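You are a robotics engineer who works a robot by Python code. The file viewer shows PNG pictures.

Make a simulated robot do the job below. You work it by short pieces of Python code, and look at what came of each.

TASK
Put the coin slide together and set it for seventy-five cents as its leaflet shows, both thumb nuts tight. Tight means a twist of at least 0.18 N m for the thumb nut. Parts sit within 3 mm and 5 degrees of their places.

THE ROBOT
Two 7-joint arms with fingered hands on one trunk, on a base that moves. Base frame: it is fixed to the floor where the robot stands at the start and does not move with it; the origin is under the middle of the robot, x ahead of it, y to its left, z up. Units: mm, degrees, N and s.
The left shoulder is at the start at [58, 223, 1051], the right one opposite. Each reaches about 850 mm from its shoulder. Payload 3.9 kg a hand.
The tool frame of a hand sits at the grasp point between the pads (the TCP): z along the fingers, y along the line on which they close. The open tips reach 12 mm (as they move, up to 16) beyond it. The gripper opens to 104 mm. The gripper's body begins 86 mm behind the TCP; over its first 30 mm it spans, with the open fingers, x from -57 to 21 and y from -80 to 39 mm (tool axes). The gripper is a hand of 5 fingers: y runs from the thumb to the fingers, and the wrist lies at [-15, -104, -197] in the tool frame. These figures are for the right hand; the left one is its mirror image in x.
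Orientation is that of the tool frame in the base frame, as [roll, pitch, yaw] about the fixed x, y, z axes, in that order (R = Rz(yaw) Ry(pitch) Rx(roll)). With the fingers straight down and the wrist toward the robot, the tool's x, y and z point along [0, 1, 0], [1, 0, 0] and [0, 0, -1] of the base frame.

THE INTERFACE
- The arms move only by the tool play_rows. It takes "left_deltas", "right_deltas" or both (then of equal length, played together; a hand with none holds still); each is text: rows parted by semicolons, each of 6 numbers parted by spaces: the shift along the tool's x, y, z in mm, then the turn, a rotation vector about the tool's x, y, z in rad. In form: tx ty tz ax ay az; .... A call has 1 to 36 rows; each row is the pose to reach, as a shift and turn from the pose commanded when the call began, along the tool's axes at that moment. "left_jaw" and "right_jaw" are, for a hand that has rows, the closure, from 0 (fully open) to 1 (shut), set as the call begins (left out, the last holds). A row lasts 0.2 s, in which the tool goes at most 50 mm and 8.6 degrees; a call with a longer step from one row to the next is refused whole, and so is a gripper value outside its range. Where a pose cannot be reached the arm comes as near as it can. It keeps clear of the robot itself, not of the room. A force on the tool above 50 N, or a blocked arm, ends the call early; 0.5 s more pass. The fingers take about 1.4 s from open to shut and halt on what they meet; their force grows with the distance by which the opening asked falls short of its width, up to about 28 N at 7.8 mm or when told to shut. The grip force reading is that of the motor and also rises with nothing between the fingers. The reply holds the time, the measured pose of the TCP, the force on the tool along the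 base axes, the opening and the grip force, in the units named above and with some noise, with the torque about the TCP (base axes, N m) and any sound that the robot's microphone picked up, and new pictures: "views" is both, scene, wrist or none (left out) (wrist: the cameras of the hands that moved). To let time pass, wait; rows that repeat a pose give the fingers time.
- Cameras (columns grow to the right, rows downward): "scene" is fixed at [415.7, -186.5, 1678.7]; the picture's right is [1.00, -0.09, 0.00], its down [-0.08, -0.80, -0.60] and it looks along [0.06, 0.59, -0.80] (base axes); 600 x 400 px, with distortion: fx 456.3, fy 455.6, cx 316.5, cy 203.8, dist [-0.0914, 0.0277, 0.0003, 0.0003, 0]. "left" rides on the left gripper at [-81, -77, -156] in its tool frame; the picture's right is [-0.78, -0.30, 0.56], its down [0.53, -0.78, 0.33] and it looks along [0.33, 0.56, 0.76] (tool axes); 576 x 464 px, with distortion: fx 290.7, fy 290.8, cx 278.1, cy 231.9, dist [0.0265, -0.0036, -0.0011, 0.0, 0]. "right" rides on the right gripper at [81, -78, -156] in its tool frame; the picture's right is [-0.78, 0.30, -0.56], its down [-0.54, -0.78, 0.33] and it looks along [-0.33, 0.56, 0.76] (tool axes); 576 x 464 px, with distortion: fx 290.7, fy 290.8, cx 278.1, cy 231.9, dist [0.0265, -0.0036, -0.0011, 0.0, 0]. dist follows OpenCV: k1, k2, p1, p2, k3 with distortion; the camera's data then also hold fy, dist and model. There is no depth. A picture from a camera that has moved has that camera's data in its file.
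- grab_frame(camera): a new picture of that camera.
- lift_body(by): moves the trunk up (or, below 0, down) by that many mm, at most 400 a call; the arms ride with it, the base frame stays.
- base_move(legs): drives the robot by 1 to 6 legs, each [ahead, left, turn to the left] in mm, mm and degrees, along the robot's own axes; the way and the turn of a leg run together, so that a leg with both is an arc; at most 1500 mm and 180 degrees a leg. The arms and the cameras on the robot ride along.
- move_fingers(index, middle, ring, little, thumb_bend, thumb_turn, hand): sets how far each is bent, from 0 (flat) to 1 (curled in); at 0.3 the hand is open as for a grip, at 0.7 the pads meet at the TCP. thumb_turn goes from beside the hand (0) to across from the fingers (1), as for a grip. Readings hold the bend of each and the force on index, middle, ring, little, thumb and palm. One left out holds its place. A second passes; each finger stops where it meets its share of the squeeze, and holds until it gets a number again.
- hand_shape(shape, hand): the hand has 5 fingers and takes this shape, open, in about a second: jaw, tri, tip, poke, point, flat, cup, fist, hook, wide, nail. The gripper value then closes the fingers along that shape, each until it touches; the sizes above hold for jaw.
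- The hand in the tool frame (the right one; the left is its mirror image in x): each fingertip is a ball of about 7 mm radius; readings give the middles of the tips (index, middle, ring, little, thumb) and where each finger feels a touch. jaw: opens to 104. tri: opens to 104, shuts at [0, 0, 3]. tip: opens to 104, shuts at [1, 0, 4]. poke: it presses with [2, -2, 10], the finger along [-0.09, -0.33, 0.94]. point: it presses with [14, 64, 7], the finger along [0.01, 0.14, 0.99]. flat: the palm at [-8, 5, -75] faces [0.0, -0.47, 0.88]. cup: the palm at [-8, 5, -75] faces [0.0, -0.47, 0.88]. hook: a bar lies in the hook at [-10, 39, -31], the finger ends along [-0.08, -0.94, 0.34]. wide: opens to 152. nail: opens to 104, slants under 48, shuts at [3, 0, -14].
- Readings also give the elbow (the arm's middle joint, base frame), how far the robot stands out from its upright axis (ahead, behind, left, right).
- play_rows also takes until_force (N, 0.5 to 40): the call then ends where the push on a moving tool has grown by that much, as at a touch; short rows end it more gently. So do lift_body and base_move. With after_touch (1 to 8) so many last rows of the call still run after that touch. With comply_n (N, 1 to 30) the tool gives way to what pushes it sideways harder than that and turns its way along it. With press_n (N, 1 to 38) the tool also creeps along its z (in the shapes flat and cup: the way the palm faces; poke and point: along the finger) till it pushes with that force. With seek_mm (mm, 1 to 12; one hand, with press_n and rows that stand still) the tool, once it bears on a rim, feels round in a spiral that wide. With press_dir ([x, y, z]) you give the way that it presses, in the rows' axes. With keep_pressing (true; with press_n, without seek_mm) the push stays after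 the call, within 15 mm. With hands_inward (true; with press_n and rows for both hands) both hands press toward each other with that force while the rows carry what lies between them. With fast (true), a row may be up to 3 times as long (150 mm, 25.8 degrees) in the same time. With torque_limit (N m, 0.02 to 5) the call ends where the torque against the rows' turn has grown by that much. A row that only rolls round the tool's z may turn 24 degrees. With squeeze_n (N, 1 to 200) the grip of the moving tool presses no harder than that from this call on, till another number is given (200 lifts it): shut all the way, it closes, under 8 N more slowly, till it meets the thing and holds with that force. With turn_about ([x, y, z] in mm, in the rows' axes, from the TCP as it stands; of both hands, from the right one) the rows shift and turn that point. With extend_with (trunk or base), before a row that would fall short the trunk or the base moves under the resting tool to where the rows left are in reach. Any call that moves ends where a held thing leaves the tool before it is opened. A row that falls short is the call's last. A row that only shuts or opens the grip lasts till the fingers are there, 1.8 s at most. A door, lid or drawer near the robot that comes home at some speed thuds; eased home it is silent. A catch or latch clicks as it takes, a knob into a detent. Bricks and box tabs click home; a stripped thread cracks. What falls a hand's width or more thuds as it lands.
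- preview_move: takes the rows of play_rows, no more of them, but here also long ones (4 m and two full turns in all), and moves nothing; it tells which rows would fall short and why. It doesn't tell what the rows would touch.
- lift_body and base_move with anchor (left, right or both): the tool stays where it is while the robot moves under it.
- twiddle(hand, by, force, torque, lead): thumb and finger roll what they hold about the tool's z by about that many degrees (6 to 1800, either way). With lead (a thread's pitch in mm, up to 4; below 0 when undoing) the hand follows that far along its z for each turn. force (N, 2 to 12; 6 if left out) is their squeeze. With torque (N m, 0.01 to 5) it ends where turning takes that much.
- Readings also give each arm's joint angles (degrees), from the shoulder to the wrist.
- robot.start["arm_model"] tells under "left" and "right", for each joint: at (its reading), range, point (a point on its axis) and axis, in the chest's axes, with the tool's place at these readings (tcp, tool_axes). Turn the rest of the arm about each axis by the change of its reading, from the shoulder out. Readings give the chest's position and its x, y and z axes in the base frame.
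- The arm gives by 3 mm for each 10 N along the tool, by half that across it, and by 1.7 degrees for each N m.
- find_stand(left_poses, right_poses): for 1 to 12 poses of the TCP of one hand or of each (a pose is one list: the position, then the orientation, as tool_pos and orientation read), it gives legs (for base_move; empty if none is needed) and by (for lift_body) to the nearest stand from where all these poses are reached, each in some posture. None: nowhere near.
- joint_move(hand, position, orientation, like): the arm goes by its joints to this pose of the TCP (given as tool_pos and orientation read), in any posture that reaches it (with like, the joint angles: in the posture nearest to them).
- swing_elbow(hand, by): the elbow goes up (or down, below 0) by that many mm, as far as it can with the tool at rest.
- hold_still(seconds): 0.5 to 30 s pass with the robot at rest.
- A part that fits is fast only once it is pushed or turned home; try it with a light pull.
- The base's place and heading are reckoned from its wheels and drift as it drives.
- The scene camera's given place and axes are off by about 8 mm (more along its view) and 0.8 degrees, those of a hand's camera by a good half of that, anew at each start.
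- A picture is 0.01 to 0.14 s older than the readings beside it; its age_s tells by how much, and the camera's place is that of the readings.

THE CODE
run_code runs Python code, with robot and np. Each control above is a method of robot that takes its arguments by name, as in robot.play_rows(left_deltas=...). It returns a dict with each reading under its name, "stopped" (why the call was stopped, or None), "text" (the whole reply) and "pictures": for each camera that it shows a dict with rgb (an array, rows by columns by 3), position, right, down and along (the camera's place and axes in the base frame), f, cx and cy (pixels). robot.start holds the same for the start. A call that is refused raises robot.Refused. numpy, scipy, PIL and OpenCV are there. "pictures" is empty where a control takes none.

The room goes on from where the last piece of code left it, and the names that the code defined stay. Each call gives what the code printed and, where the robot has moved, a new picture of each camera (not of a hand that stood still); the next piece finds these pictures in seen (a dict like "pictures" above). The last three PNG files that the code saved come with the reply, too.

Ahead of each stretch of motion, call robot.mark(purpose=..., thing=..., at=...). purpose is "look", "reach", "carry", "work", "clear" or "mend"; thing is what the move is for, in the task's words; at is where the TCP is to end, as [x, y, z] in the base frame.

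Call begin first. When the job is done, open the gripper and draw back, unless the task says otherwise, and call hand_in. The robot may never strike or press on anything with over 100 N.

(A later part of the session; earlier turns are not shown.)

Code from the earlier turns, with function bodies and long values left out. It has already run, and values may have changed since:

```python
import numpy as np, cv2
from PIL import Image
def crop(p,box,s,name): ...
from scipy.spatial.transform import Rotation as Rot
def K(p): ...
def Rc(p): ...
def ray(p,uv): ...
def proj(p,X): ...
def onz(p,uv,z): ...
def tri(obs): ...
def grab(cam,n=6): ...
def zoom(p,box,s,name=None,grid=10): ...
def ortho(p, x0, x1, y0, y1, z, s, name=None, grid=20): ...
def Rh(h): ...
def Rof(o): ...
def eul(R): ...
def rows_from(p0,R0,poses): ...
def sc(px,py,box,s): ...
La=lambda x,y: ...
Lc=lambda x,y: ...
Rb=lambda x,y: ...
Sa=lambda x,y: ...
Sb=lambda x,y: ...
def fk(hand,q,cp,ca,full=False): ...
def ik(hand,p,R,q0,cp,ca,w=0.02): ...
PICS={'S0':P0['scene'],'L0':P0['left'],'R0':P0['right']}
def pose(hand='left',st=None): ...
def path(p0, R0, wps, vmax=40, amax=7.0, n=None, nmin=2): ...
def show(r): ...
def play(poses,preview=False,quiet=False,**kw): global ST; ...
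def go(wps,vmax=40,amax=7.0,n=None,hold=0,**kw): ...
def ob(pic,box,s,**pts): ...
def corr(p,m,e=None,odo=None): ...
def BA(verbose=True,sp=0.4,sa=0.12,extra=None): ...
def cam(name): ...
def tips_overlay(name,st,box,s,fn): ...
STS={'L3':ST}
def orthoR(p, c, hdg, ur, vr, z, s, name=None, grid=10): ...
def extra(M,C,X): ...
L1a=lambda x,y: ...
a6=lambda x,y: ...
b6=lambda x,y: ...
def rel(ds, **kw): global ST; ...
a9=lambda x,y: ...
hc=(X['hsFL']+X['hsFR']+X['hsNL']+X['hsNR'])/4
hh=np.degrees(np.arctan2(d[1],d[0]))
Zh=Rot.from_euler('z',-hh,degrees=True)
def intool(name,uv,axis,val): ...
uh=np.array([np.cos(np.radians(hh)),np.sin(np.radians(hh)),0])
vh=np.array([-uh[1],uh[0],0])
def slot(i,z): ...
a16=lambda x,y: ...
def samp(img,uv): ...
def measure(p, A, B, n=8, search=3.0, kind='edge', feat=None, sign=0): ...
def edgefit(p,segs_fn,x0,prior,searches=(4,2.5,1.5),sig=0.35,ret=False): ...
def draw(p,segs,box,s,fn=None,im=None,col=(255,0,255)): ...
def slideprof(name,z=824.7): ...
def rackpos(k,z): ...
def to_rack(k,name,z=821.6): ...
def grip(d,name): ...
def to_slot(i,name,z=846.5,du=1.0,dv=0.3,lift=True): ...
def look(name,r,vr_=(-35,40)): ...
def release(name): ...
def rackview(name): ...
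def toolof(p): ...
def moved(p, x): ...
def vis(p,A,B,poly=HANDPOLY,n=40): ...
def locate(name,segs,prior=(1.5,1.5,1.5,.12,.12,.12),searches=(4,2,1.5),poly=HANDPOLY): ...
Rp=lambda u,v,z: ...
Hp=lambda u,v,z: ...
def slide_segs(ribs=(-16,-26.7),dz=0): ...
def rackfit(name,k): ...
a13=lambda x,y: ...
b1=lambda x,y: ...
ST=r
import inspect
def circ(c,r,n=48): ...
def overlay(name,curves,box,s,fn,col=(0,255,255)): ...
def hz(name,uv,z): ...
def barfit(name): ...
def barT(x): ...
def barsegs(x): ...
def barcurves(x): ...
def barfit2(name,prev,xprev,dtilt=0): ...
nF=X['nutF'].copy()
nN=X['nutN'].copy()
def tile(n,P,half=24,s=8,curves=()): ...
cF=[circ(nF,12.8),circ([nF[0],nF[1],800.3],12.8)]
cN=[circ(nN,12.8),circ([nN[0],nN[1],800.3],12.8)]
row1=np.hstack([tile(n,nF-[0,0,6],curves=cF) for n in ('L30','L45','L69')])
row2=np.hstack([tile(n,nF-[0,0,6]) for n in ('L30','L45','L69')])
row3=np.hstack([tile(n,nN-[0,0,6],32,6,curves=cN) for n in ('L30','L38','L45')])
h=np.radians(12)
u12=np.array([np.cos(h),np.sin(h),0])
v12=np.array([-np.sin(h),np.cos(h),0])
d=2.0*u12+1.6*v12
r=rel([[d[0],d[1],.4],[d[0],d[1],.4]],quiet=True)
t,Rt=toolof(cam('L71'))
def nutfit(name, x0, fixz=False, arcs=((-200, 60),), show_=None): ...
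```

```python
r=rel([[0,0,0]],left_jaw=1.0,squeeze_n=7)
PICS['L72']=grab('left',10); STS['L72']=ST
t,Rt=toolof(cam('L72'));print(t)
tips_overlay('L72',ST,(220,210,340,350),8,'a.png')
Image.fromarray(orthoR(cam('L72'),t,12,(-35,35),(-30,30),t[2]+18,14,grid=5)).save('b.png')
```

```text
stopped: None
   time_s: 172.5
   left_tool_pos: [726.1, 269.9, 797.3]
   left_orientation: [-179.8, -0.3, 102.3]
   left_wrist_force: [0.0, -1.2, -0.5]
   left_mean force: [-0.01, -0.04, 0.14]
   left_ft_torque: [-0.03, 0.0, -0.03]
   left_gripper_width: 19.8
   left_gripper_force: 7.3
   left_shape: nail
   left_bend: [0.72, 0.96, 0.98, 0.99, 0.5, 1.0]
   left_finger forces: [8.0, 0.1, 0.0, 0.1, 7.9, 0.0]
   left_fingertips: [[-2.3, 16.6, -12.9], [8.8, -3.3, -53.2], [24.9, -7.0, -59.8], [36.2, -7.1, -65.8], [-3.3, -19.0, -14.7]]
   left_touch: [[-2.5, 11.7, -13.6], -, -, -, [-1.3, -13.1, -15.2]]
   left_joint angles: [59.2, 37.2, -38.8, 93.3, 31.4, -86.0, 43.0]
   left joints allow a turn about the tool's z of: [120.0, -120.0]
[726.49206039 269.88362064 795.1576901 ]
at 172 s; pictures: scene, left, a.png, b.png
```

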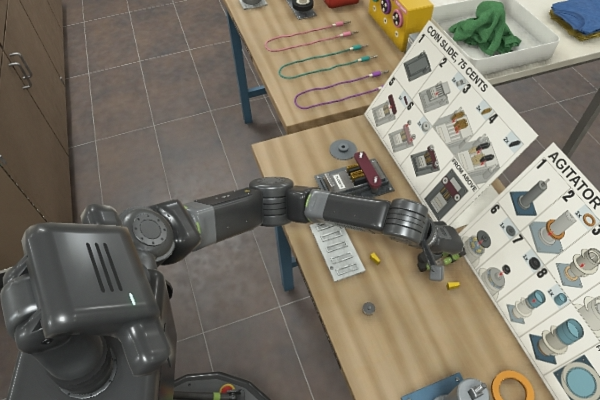

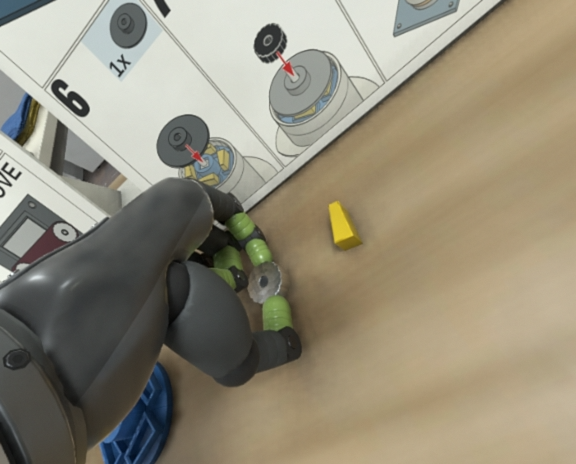

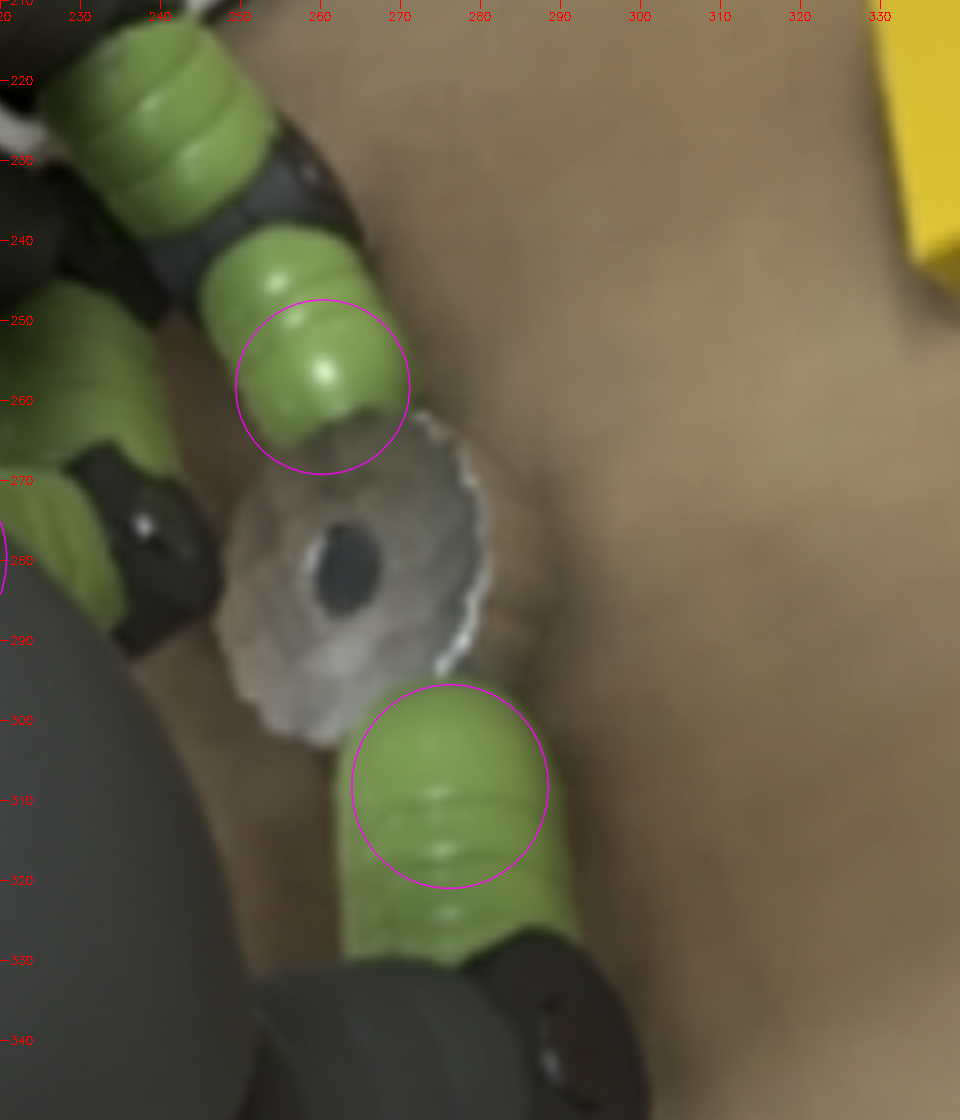

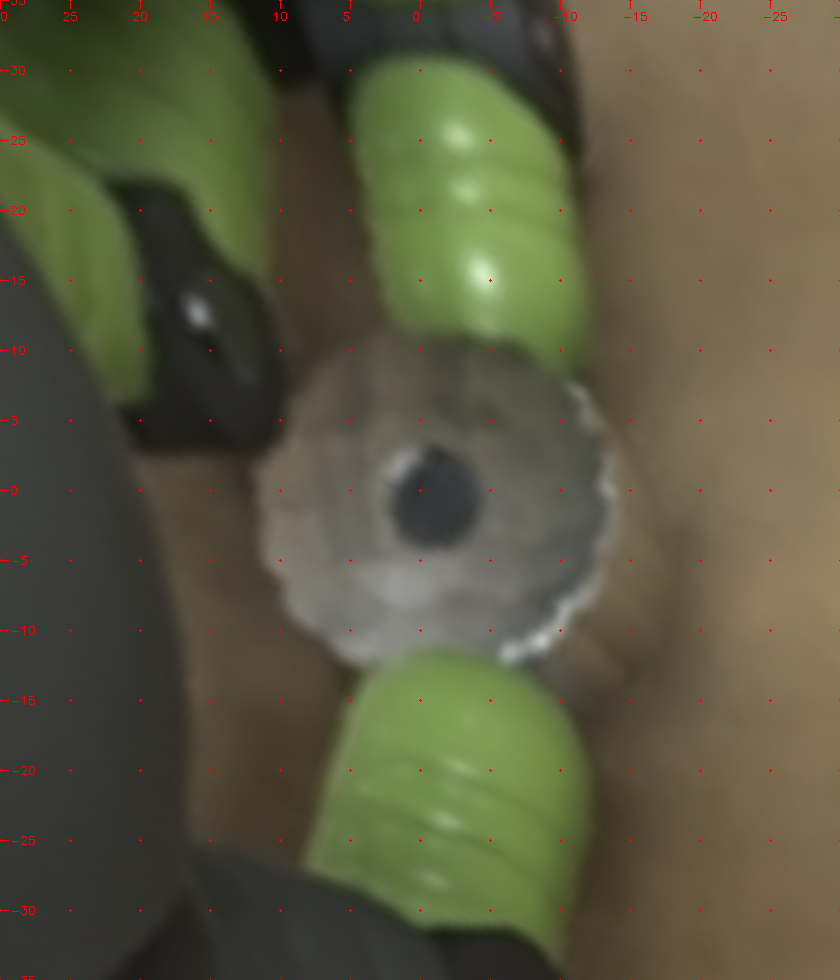

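```python
p0,R0=pose()
tg=Hp(34.4,-40.9,863)-[.8,.3,0]
robot.mark(purpose='carry',thing='first thumb nut to the right stud',at=[tg[0],tg[1],852])
ps=[(p0+[0,0,4],R0),(p0+[0,0,12],R0)]
ps+=path(p0+[0,0,12],R0,[(p0+[-6,12,45],Rh(12.5)),(np.array([670,385,882.]),Rh(14)),(tg+[3,-7,14],Rh(15)),(tg,Rh(15))],vmax=34)
ps+=[ps[-1]]*2
r=play(ps)
def nutview(name,v,zt=18):
    PICS[name]=grab('left',10); STS[name]=ST
    try:
        p,x,res,sd=locate(name,slide_segs(ribs=())); print('reg',x.round(2),res)
    except Exception as e: print('noreg',e); p=cam(name)
    t=toolof(p)[0]; print('tool',t.round(1),(Zh.apply(t-hc)+[0,0,hc[2]]).round(2))
    return p,t
p,t=nutview('L73',-42)
overlay('L73',[[a,b] for a,b,o in slide_segs(ribs=())]+[circ(Hp(33.6,-42,859),3),circ(Hp(33.6,-42,842.4),4.4)],(200,200,480,464),4,'a.png')
overlay('L73',[circ(Hp(33.6,-42,859),3),circ(Hp(33.6,-42,842.4),4.4)],(230,240,330,340),10,'b.png')
Image.fromarray(orthoR(p,hc,hh,(10,60),(-67,-17),t[2]+18,16,grid=5)).save('c.png')
```

```text
stopped: None
   time_s: 176.8
   left_tool_pos: [625.0, 481.0, 860.8]
   left_orientation: [-179.9, 0.5, 104.6]
   left_wrist_force: [1.2, 0.4, -0.7]
   left_mean force: [0.08, 0.2, -0.13]
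   left_ft_torque: [-0.01, 0.01, 0.01]
   left_gripper_width: 19.7
   left_gripper_force: 3.2
   left_shape: nail
   left_bend: [0.72, 0.98, 1.0, 1.0, 0.5, 1.0]
   left_finger forces: [4.4, 0.0, 0.0, 0.1, 4.9, 0.0]
   left_fingertips: [[-3.5, 16.1, -12.1], [8.9, -2.6, -55.1], [25.1, -5.1, -61.6], [36.2, -7.4, -67.8], [-1.8, -19.9, -14.1]]
   left_touch: [[-0.1, 11.2, -12.7], -, -, -, [-0.9, -14.1, -14.0]]
   left_joint angles: [40.7, 71.9, -16.7, 101.0, 58.9, -75.6, 30.4]
   left joints allow a turn about the tool's z of: [110.0, -170.0]
reg [ 0.21  1.55 -2.56  0.1   0.16 -0.06] [-0.06, 0.04, 0.33, -0.48, -0.03, -0.21]
tool [625.7 482.3 858.8] [ 37.53 -40.53 858.79]
at 177 s; pictures: scene, left, a.png, b.png, c.png
```

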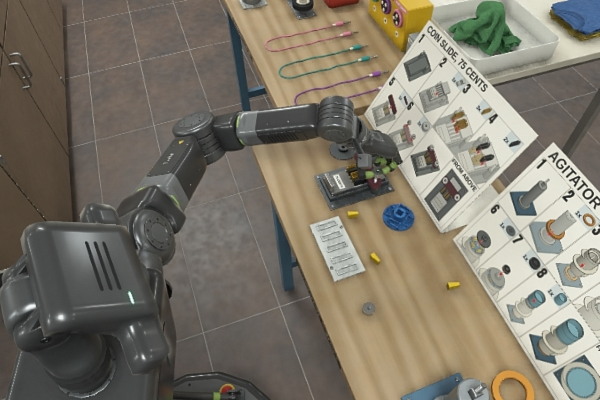

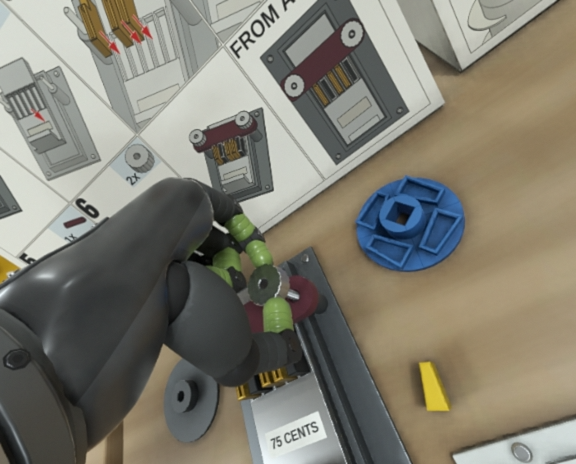

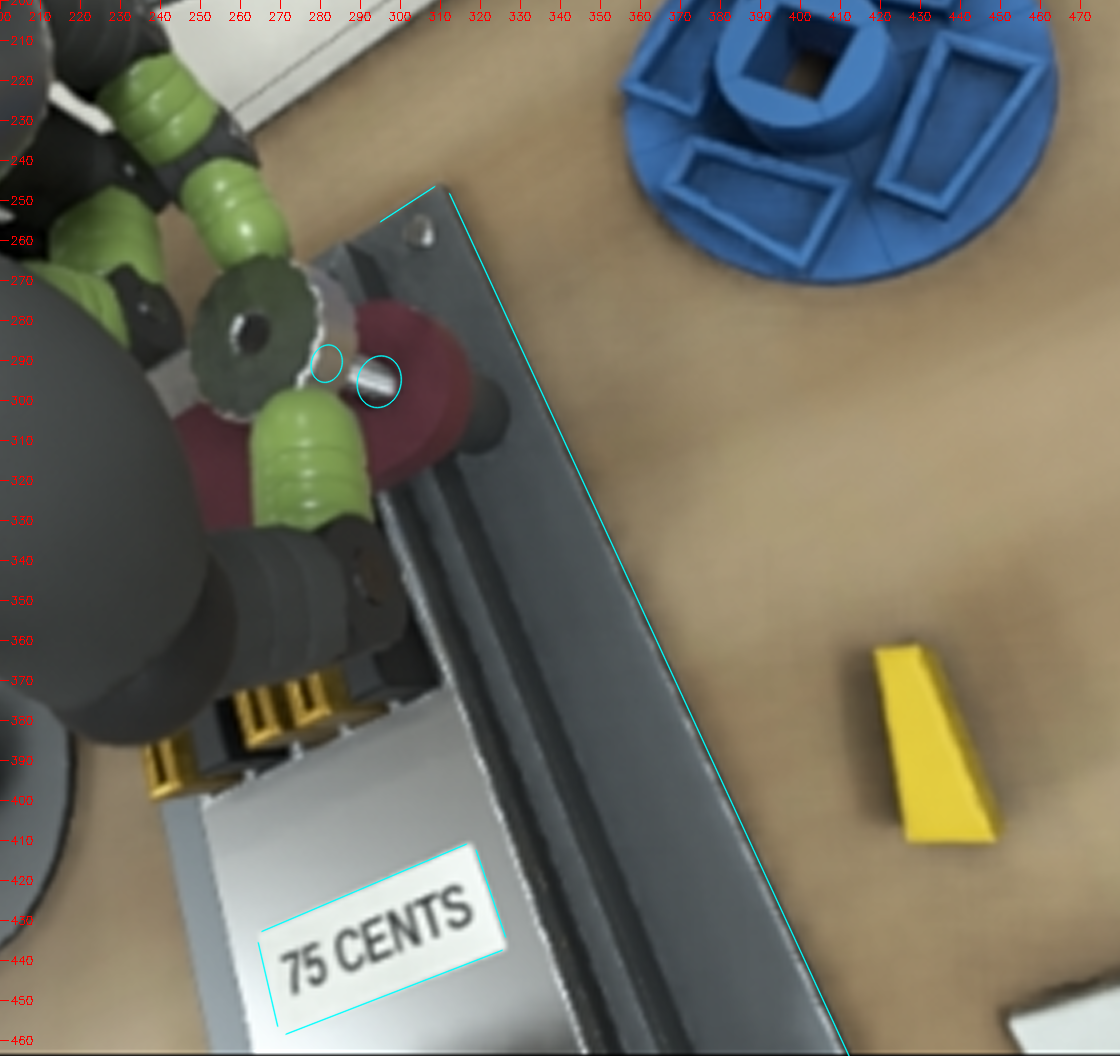

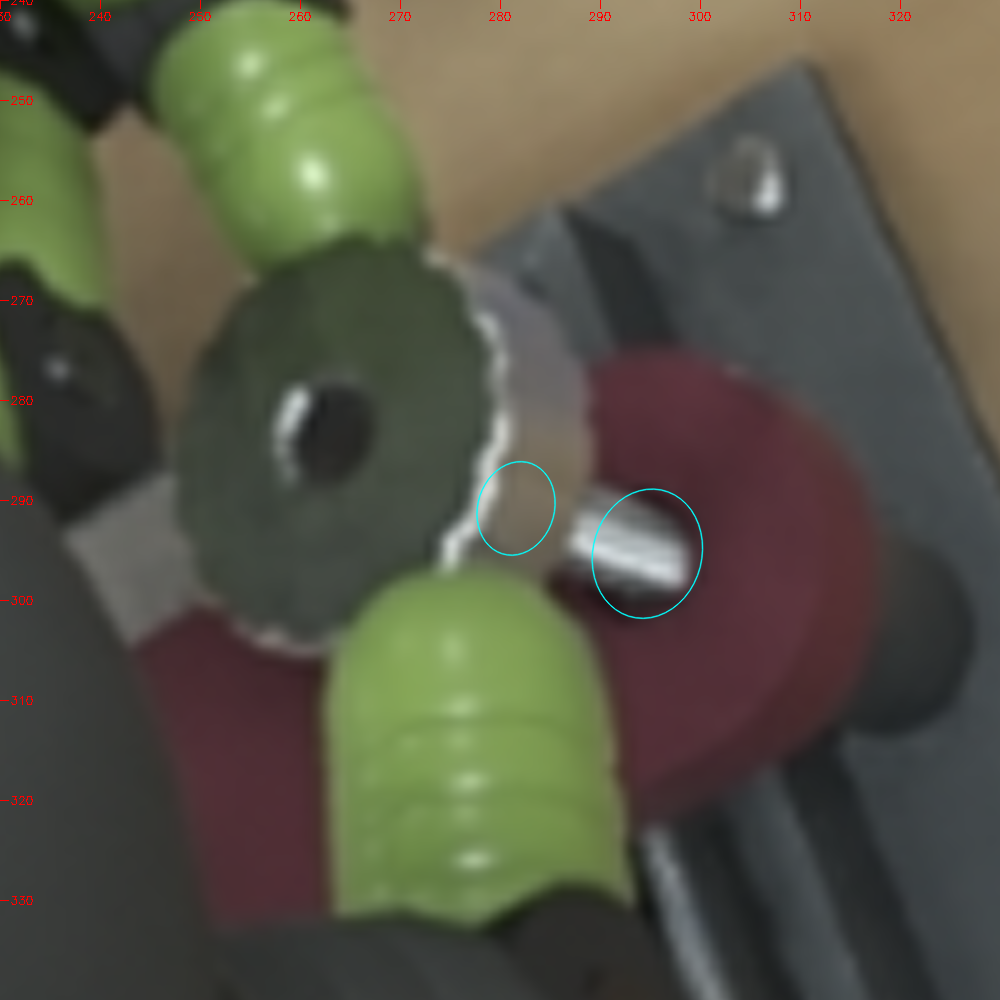

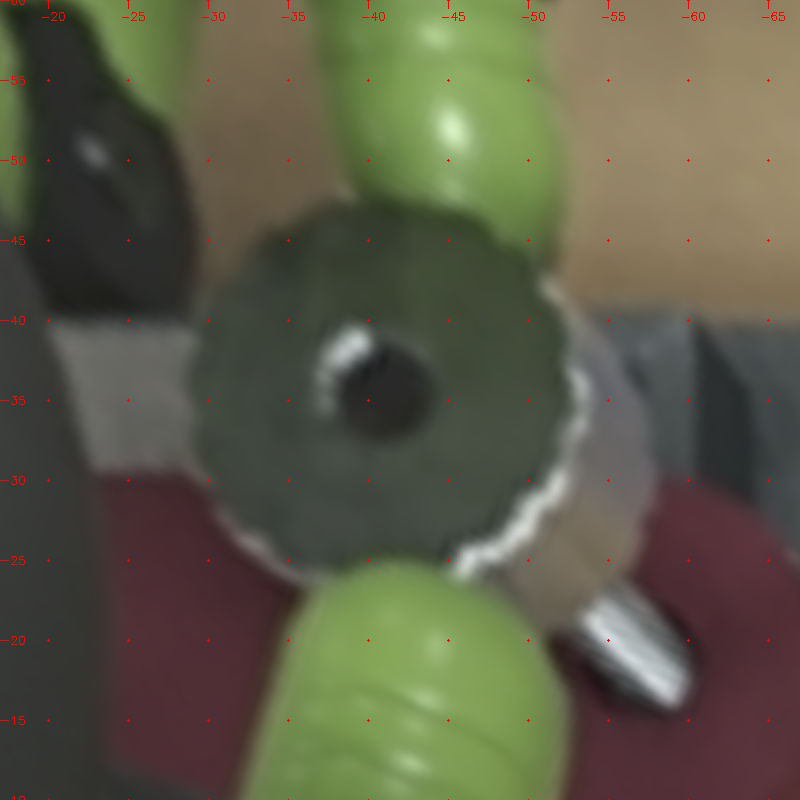

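```python
def nutT(x):
    R=Rot.from_euler('z',hh,degrees=True)*Rot.from_euler('xy',[x[3],x[4]],degrees=True); c=Hp(x[0],x[1],x[2])
    return lambda a,r,h: c+R.apply([r*np.cos(np.radians(a)),r*np.sin(np.radians(a)),h])
def mk_nutsegs(top=((-10,150),(205,325)),bot=((225,310),)):
    def f(x):
        T=nutT(x); sg=[]
        for arcs,h in ((top,0),(bot,-x[6])):
            for a0,a1 in arcs:
                for a in np.arange(a0,a1-9,10):
                    if h==0 and a>200: o=dict(n=1,kind='ridge')
                    else: o=dict(n=1)
                    sg.append((T(a,x[5]-(.3 if 'kind' in o else 0),h),T(a+10,x[5]-(.3 if 'kind' in o else 0),h),o))
        return sg
    return f
def nutcurves(x):
    T=nutT(x); A=np.linspace(0,360,49)
    return [[T(a,x[5],0) for a in A],[T(a,x[5],-x[6]) for a in np.linspace(130,320,30)],[T(a,3.2,0) for a in A],[T(0,0,0),T(0,0,-14.2)]]
for zsig in (.01,1.5):
    xn,res=edgefit(cam('L73'),mk_nutsegs(),[35.3,-41,t[2]+18,0,0,12.5,10],np.array([2,2,zsig,6,6,.3,.5]),searches=(2,1.5))
    print(xn.round(2),res)
overlay('L73',nutcurves(xn),(230,240,330,340),10,'a.png')
```

```text
[ 35.37 -40.88 876.79  -1.71   2.88  12.87   9.06] [0.21, 0.1, -0.1, -0.1, -0.11, -0.11, None, -1.3, 0.41, 0.31, 0.92, 0.72, -0.38, -0.18, -0.29, -0.3, 0.35, -0.05, 0.15, -0.14, -0.03, -0.22, -0.1, 0.31, -0.48, 0.03, 0.03, -0.87, 0.07, -0.13, 0.08, 0.19, -0.11, 0.3, 0.01, 0.22]
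[ 35.24 -41.01 877.02  -1.75   2.87  12.85   9.04] [0.21, 0.1, -0.1, -0.11, -0.11, -0.11, None, -1.31, 0.5, 0.3, 0.91, 0.71, -0.38, -0.18, -0.29, -0.29, 0.35, -0.05, 0.15, -0.14, -0.03, -0.22, -0.11, 0.31, -0.48, 0.03, 0.03, -0.87, 0.06, -0.13, 0.08, 0.19, -0.1, 0.31, 0.02, 0.22]
at 177 s; pictures: a.png
```

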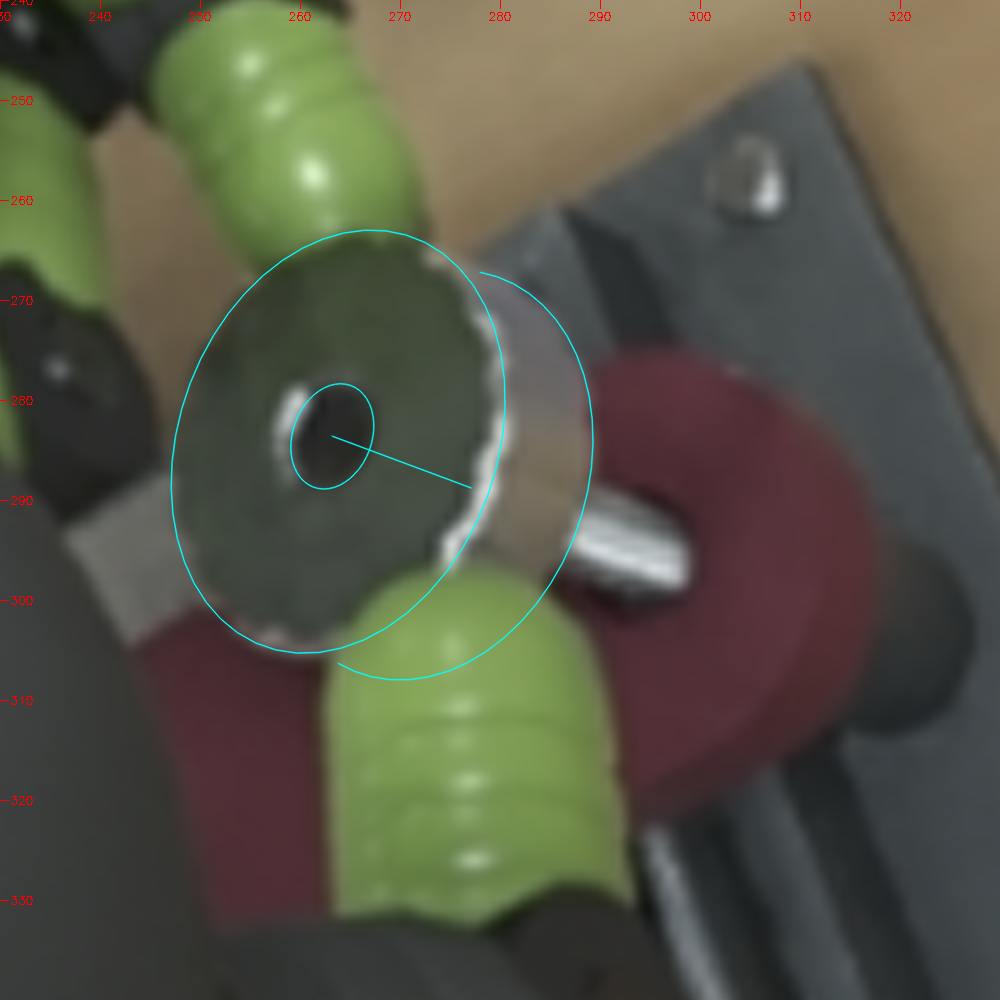

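```python
d=-0.8*uh-0.7*vh
rows=[[d[0]*.6,d[1]*.6,-.6]]+[[d[0],d[1],-z] for z in np.arange(1.3,9,.65)]
r=rel(rows,until_force=2,quiet=True)
def st(r): print(r['stopped'],r['left_tool_pos'],r['left_orientation'],'F',r['left_wrist_force'],r.get('left_mean force'),'T',r['left_ft_torque'],'w',r['left_gripper_width'],r['left_finger forces'],r.get('left_touch'),[l for l in r['text'].split('\n') if 'sound' in l or 'heard' in l])
st(r)
tp=t.copy()
p,t=nutview('L74',-42)
x0=xn.copy(); x0[:3]+=Zh.apply(t-tp); x0[2]=t[2]+18
xn2,res=edgefit(p,mk_nutsegs(),x0,np.array([2,2,.01,6,6,.01,.01]),searches=(2.5,1.5)); print(xn2.round(2))
overlay('L74',nutcurves(xn2)+[circ(Hp(33.6,-42,859),3),circ(Hp(33.6,-42,842.4),4.4)],(230,240,330,340),10,'a.png')
```

```text
None [623.7, 479.6, 851.5] [180.0, 0.5, 104.6] F [1.9, 0.7, 0.0] None T [0.0, 0.01, 0.0] w 20.6 [4.9, 0.0, 0.1, 0.0, 3.8, 0.0] [[-0.9, 11.7, -14.2], None, None, None, [-0.5, -13.9, -14.9]] []
reg [ 0.78 -0.05 -2.5   0.09  0.11 -0.02] [-0.13, 0.06, 0.19, -0.57, -0.03, -0.12]
tool [624.2 480.9 849. ] [ 35.69 -41.49 848.95]
[ 33.87 -41.72 866.95   3.04   0.85  12.85   9.04]
at 180 s; pictures: scene, left, a.png
```

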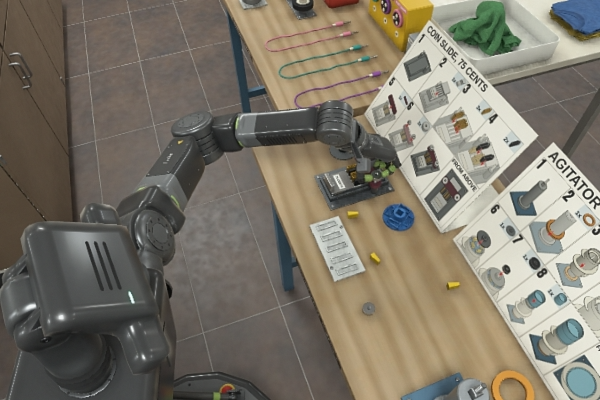

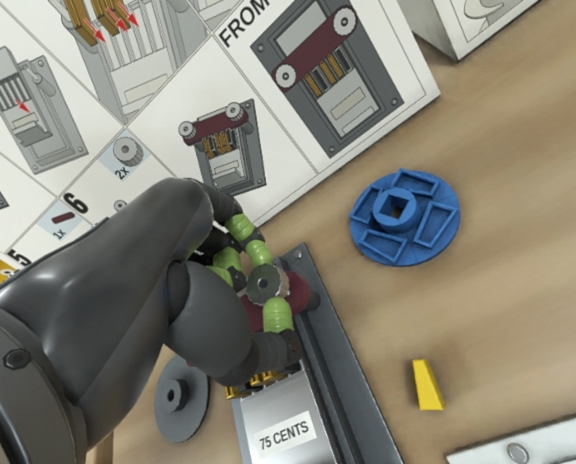

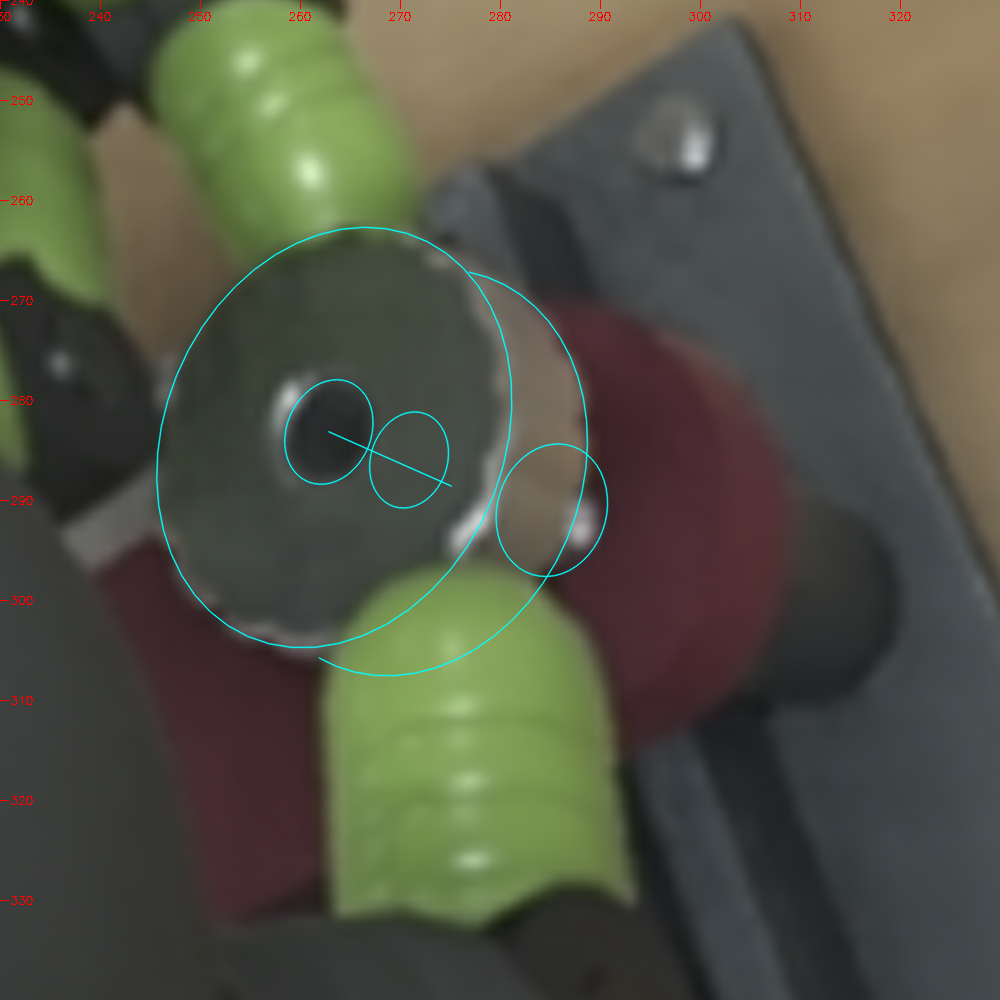

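```python
d=0.35*uh+0.1*vh
rows=[[d[0],d[1],-z] for z in np.arange(.6,9.7,.6)]
r=rel(rows,until_force=2.5,quiet=True); st(r)
tp=t.copy()
p,t=nutview('L75',-42)
x0=xn2.copy(); x0[:3]+=Zh.apply(t-tp); x0[2]=t[2]+18
xn3,res=edgefit(p,mk_nutsegs(),x0,np.array([2,2,.01,6,6,.01,.01]),searches=(2.5,1.5)); print(xn3.round(2))
overlay('L75',nutcurves(xn3)+[circ(Hp(33.6,-42,859),3),circ(Hp(33.6,-42,842.4),4.4)],(230,240,330,340),10,'a.png')
```

```text
stopped in row 16 (left hand): the force on the tool changed by as much as was asked; the commanded pose now lies on the row's line, as far along as the tool got [623.9, 479.4, 844.1] [180.0, 0.6, 104.6] F [-1.5, -1.1, 1.8] None T [0.0, 0.01, -0.02] w 19.9 [5.0, 0.1, 0.0, 0.0, 6.6, 0.1] [[-0.8, 10.7, -14.0], None, None, None, [-0.7, -14.5, -14.9]] []
reg [ 0.94  1.71 -2.1   0.12  0.1  -0.02] [-0.09, 0.07, 0.75, -0.67, -0.06, -0.11]
tool [625.  480.9 840.8] [ 36.44 -41.71 840.85]
[ 35.06 -40.57 858.85   0.37   0.84  12.85   9.04]
at 183 s; pictures: scene, left, a.png
```

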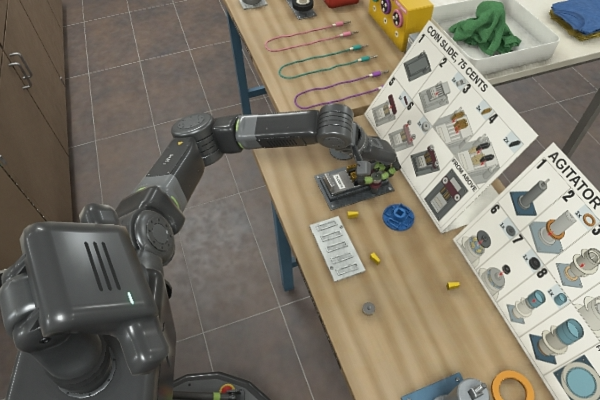

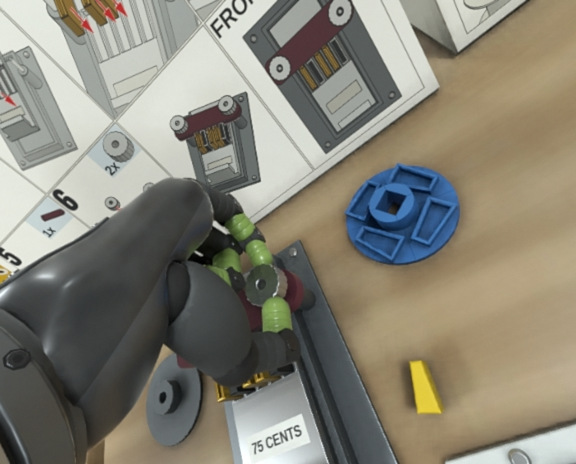

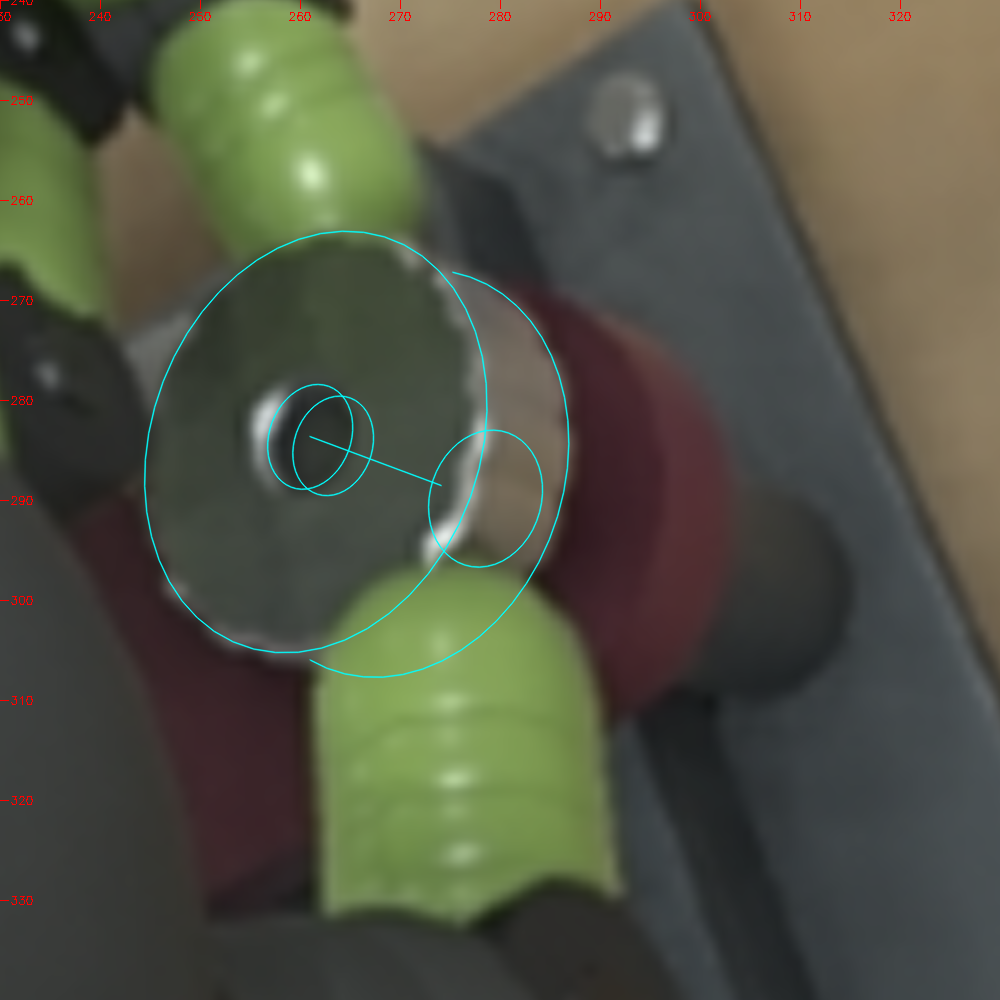

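```python
robot.mark(purpose='work',thing='screw the first thumb nut tight',at=[623.9,479.4,840])
r=robot.twiddle(hand='left',by=360,force=6,torque=0.25,lead=1.0); ST=r; show(r)
p,t=nutview('L76',-42)
def nutz(name,v,z0,u=33.7):
    f=mk_nutsegs()
    x,res=edgefit(cam(name),f,[u,v,z0,0,0,12.85,9.04],np.array([.3,.3,3,1,1,.01,.01]),searches=(4,2.5,1.5))
    print('nut',x.round(2),'res',np.round(np.sqrt(np.mean([a*a for a in res if a is not None])),2))
    return x
xa=nutz('L74',-42,867);xa=nutz('L75',-42,861);xa=nutz('L76',-42,860)
overlay('L76',nutcurves(xa)+[circ(Hp(33.6,-42,859),3),circ(Hp(33.6,-42,842.4),4.4)],(230,240,330,340),10,'a.png')
```

```text
stopped: None
   time_s: 213.5
   left_tool_pos: [624.3, 480.2, 843.2]
   left_orientation: [180.0, 0.5, 104.6]
   left_wrist_force: [0.5, -0.1, 0.7]
   left_ft_torque: [-0.01, -0.02, 0.0]
   left_gripper_width: 28.6
   left_gripper_force: 0.1
   left_shape: nail
   left_bend: [0.71, 0.94, 0.96, 0.97, 0.5, 1.0]
   left_finger forces: [0.0, 0.0, 0.1, 0.0, 0.2, 0.1]
   left_fingertips: [[-3.3, 20.6, -13.4], [9.1, -3.2, -49.0], [25.3, -6.4, -57.3], [36.2, -7.1, -63.5], [-1.6, -23.0, -15.5]]
   left_joint angles: [37.6, 71.9, -16.8, 101.2, 57.7, -72.8, 31.4]
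   fingers rolled: 358.0
   strokes: 15
reg [ 1.    0.62 -2.89  0.11  0.14 -0.08] [-0.1, 0.09, 0.37, -0.61, -0.04, -0.12]
tool [625.2 481.2 840.1] [ 36.75 -41.47 840.11]
nut [ 33.52 -42.02 867.58   2.35   0.45  12.85   9.04] res 0.32
nut [ 33.81 -41.77 861.09  -0.49   1.47  12.85   9.04] res 0.26
nut [ 33.76 -41.67 859.43  -0.63   2.26  12.85   9.04] res 0.27
at 214 s; pictures: scene, left, a.png
```

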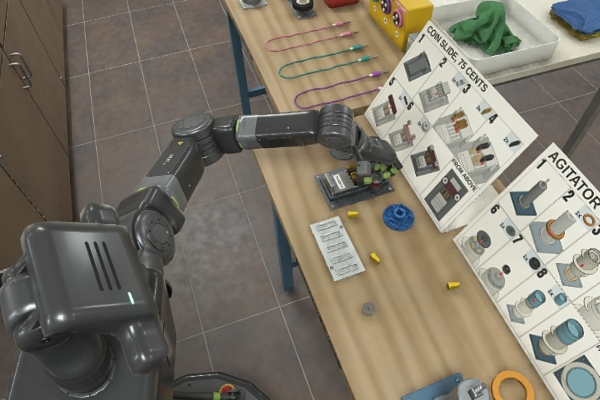

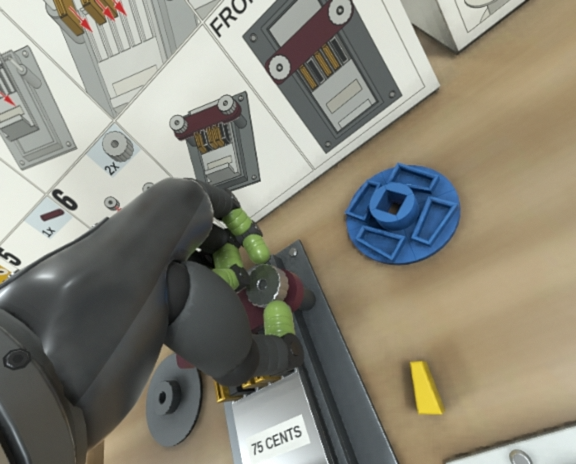

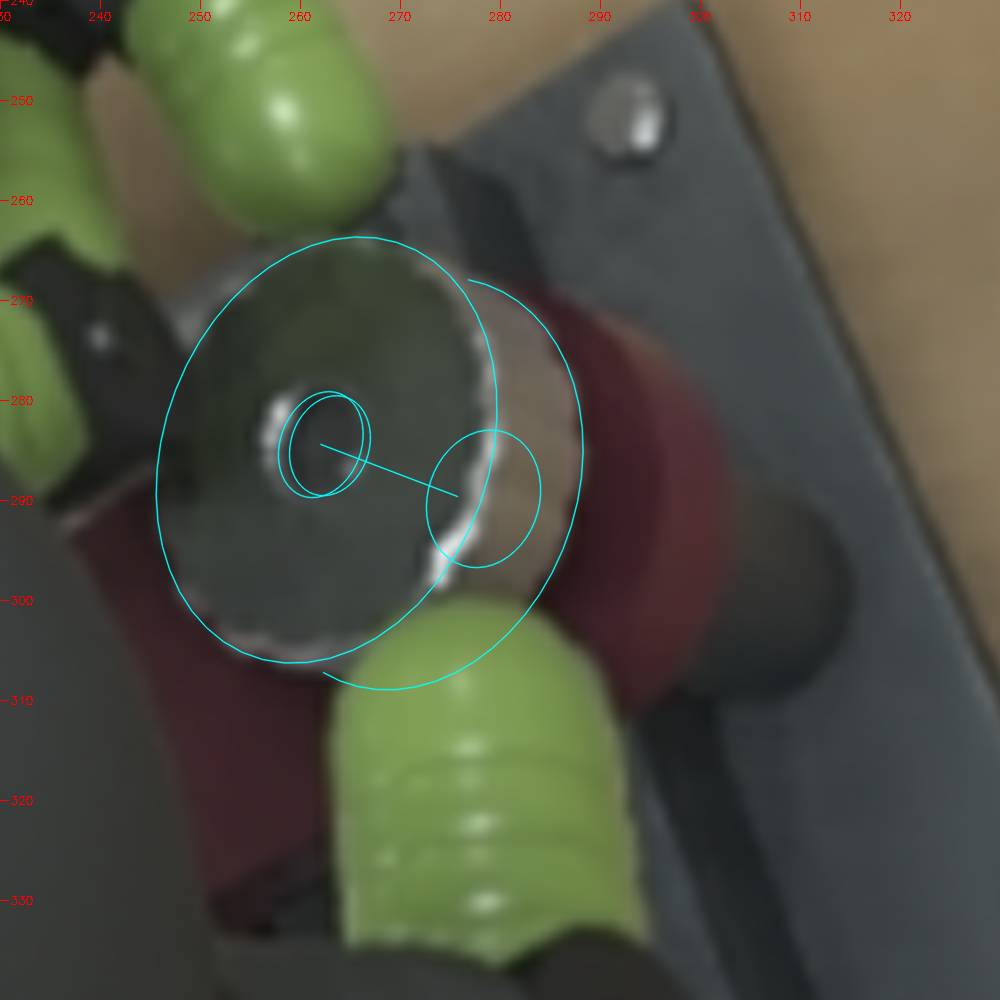

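```python
r=robot.twiddle(hand='left',by=900,force=6,torque=0.25,lead=1.0); ST=r; show(r)
p,t=nutview('L77',-42)
xa=nutz('L77',-42,857)
overlay('L77',nutcurves(xa)+[circ(Hp(33.6,-42,859),3),circ(Hp(33.6,-42,842.4),4.4)],(230,240,330,340),10,'a.png')
```

```text
stopped: None
   time_s: 311.0
   left_tool_pos: [617.7, 493.1, 839.2]
   left_orientation: [-180.0, 0.2, 90.0]
   left_wrist_force: [0.8, 0.7, -1.0]
   left_mean force: [0.28, 2.39, -0.15]
   left_ft_torque: [-0.02, 0.0, 0.04]
   left_gripper_width: 49.4
   left_gripper_force: 0.1
   left_shape: nail
   left_bend: [0.59, 0.93, 0.95, 0.96, 0.38, 1.0]
   left_finger forces: [0.0, 0.1, 0.0, 0.0, 0.0, 0.0]
   left_fingertips: [[-0.9, 31.5, -13.3], [8.0, -3.6, -47.2], [24.3, -7.5, -56.4], [36.2, -7.5, -62.4], [-0.7, -32.2, -13.8]]
   left_joint angles: [30.7, 72.6, -8.7, 96.3, 69.3, -68.1, 9.3]
   fingers rolled: 900.0
   strokes: 28
reg [ 0.36 -0.24 -1.16 -0.02  0.65 -0.12] [-0.04, -0.37, -0.37, -0.52, -0.33, 0.07, -0.21]
tool [617.8 493.7 839.3] [ 32.85 -27.43 839.27]
nut [ 33.74 -42.26 857.77  -0.55   1.03  12.85   9.04] res 0.29
at 311 s; pictures: scene, left, a.png
```

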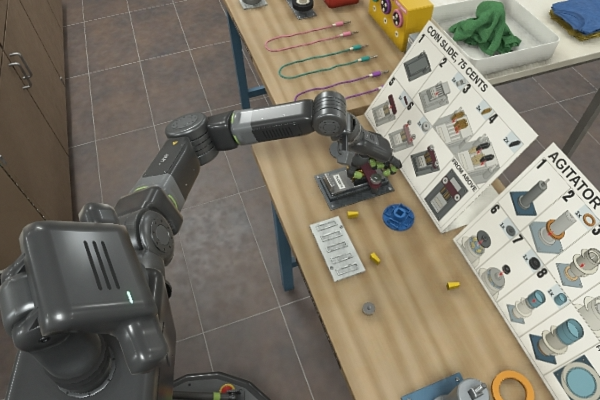

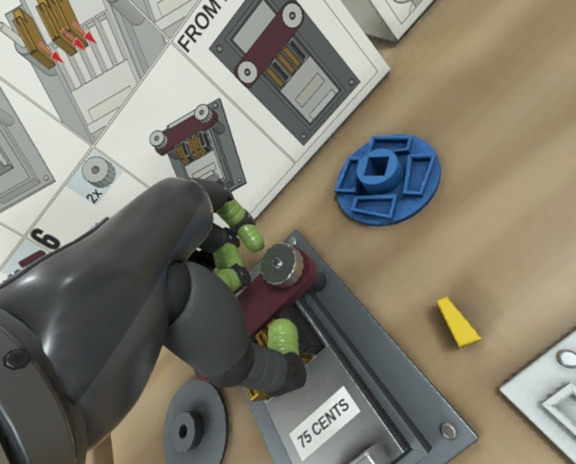

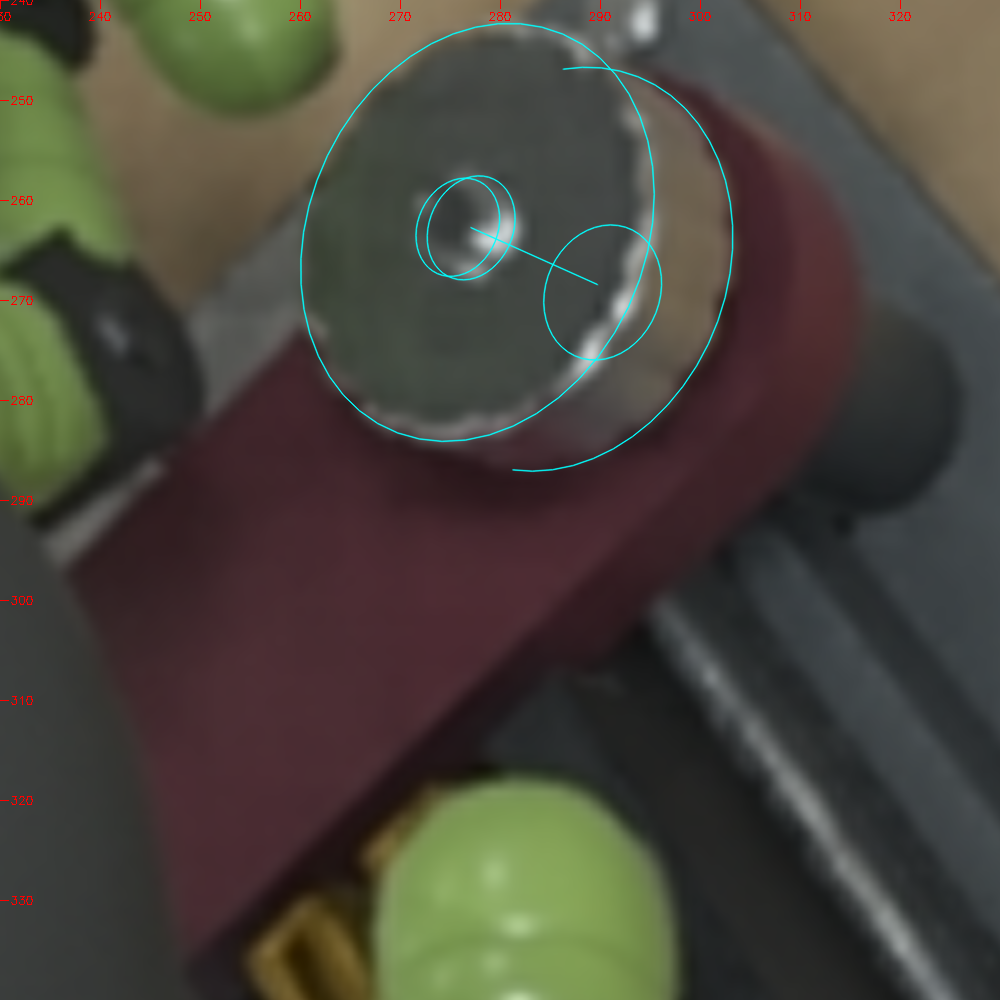

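```python
print(r['text'])
print([k for k in r.keys()])
zoom(PICS['L77'],(200,200,420,464),4.2,'a.png')
PICS['S77']=grab('scene',8)
zoom(PICS['S77'],(300,100,440,230),8,'b.png',grid=20);
```

```text
time_s: 311.0
left_tool_pos: [617.7, 493.1, 839.2]
left_orientation: [-180.0, 0.2, 90.0]
left_wrist_force: [0.8, 0.7, -1.0]
left_mean force: [0.28, 2.39, -0.15]
left_ft_torque: [-0.02, 0.0, 0.04]
left_gripper_width: 49.4
left_gripper_force: 0.1
left_shape: nail
left_bend: [0.59, 0.93, 0.95, 0.96, 0.38, 1.0]
left_finger forces: [0.0, 0.1, 0.0, 0.0, 0.0, 0.0]
left_fingertips: [[-0.9, 31.5, -13.3], [8.0, -3.6, -47.2], [24.3, -7.5, -56.4], [36.2, -7.5, -62.4], [-0.7, -32.2, -13.8]]
left_joint angles: [30.7, 72.6, -8.7, 96.3, 69.3, -68.1, 9.3]
left_elbow: [223.5, 535.4, 964.0]
right_tool_pos: [466.4, -289.3, 1073.6]
right_orientation: [-179.9, 0.1, 90.0]
right_wrist_force: [-0.3, 0.0, 0.0]
right_mean force: [0.08, 0.18, 0.1]
right_ft_torque: [-0.03, 0.01, 0.02]
right_gripper_width: 103.7
right_gripper_force: 0.0
right_shape: jaw
right_bend: [0.3, 0.3, 0.3, 0.3, 0.3, 0.97]
right_finger forces: [0.1, 0.0, 0.1, 0.0, 0.1, 0.1]
right_fingertips: [[6.3, 57.6, 3.1], [-11.1, 59.3, 4.1], [-28.2, 58.6, 0.3], [-43.9, 56.6, -19.3], [0.1, -59.0, 2.1]]
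right_joint angles: [132.3, 75.4, -73.1, 129.6, -82.4, 100.7, -125.3]
right_elbow: [246.5, -535.8, 1113.1]
trunk travel left (down, up): [-177.0, 215.0]
robot x, y, heading: [109.2, 1.2, 0.2]
stands out: [579.0, 423.0, 601.0, 604.0]
chest position: [124.8, 0.8, 1059.8]
chest axes: [[0.9865, 0.001, -0.1636], [-0.0011, 1.0, -0.0005], [0.1636, 0.0007, 0.9865]]
fingers rolled: 900.0
strokes: 28
['stopped', 'text', 'time_s', 'left_tool_pos', 'left_orientation', 'left_wrist_force', 'left_mean force', 'left_ft_torque', 'left_gripper_width', 'left_gripper_force', 'left_shape', 'left_bend', 'left_finger forces', 'left_fingertips', 'left_joint angles', 'left_elbow', 'right_tool_pos', 'right_orientation', 'right_wrist_force', 'right_mean force', 'right_ft_torque', 'right_gripper_width', 'right_gripper_force', 'right_shape', 'right_bend', 'right_finger forces', 'right_fingertips', 'right_joint angles', 'right_elbow', 'trunk travel left (down, up)', 'robot x, y, heading', 'stands out', 'chest position', 'chest axes', 'fingers rolled', 'strokes', 'pictures']
at 311 s; pictures: a.png, b.png
```

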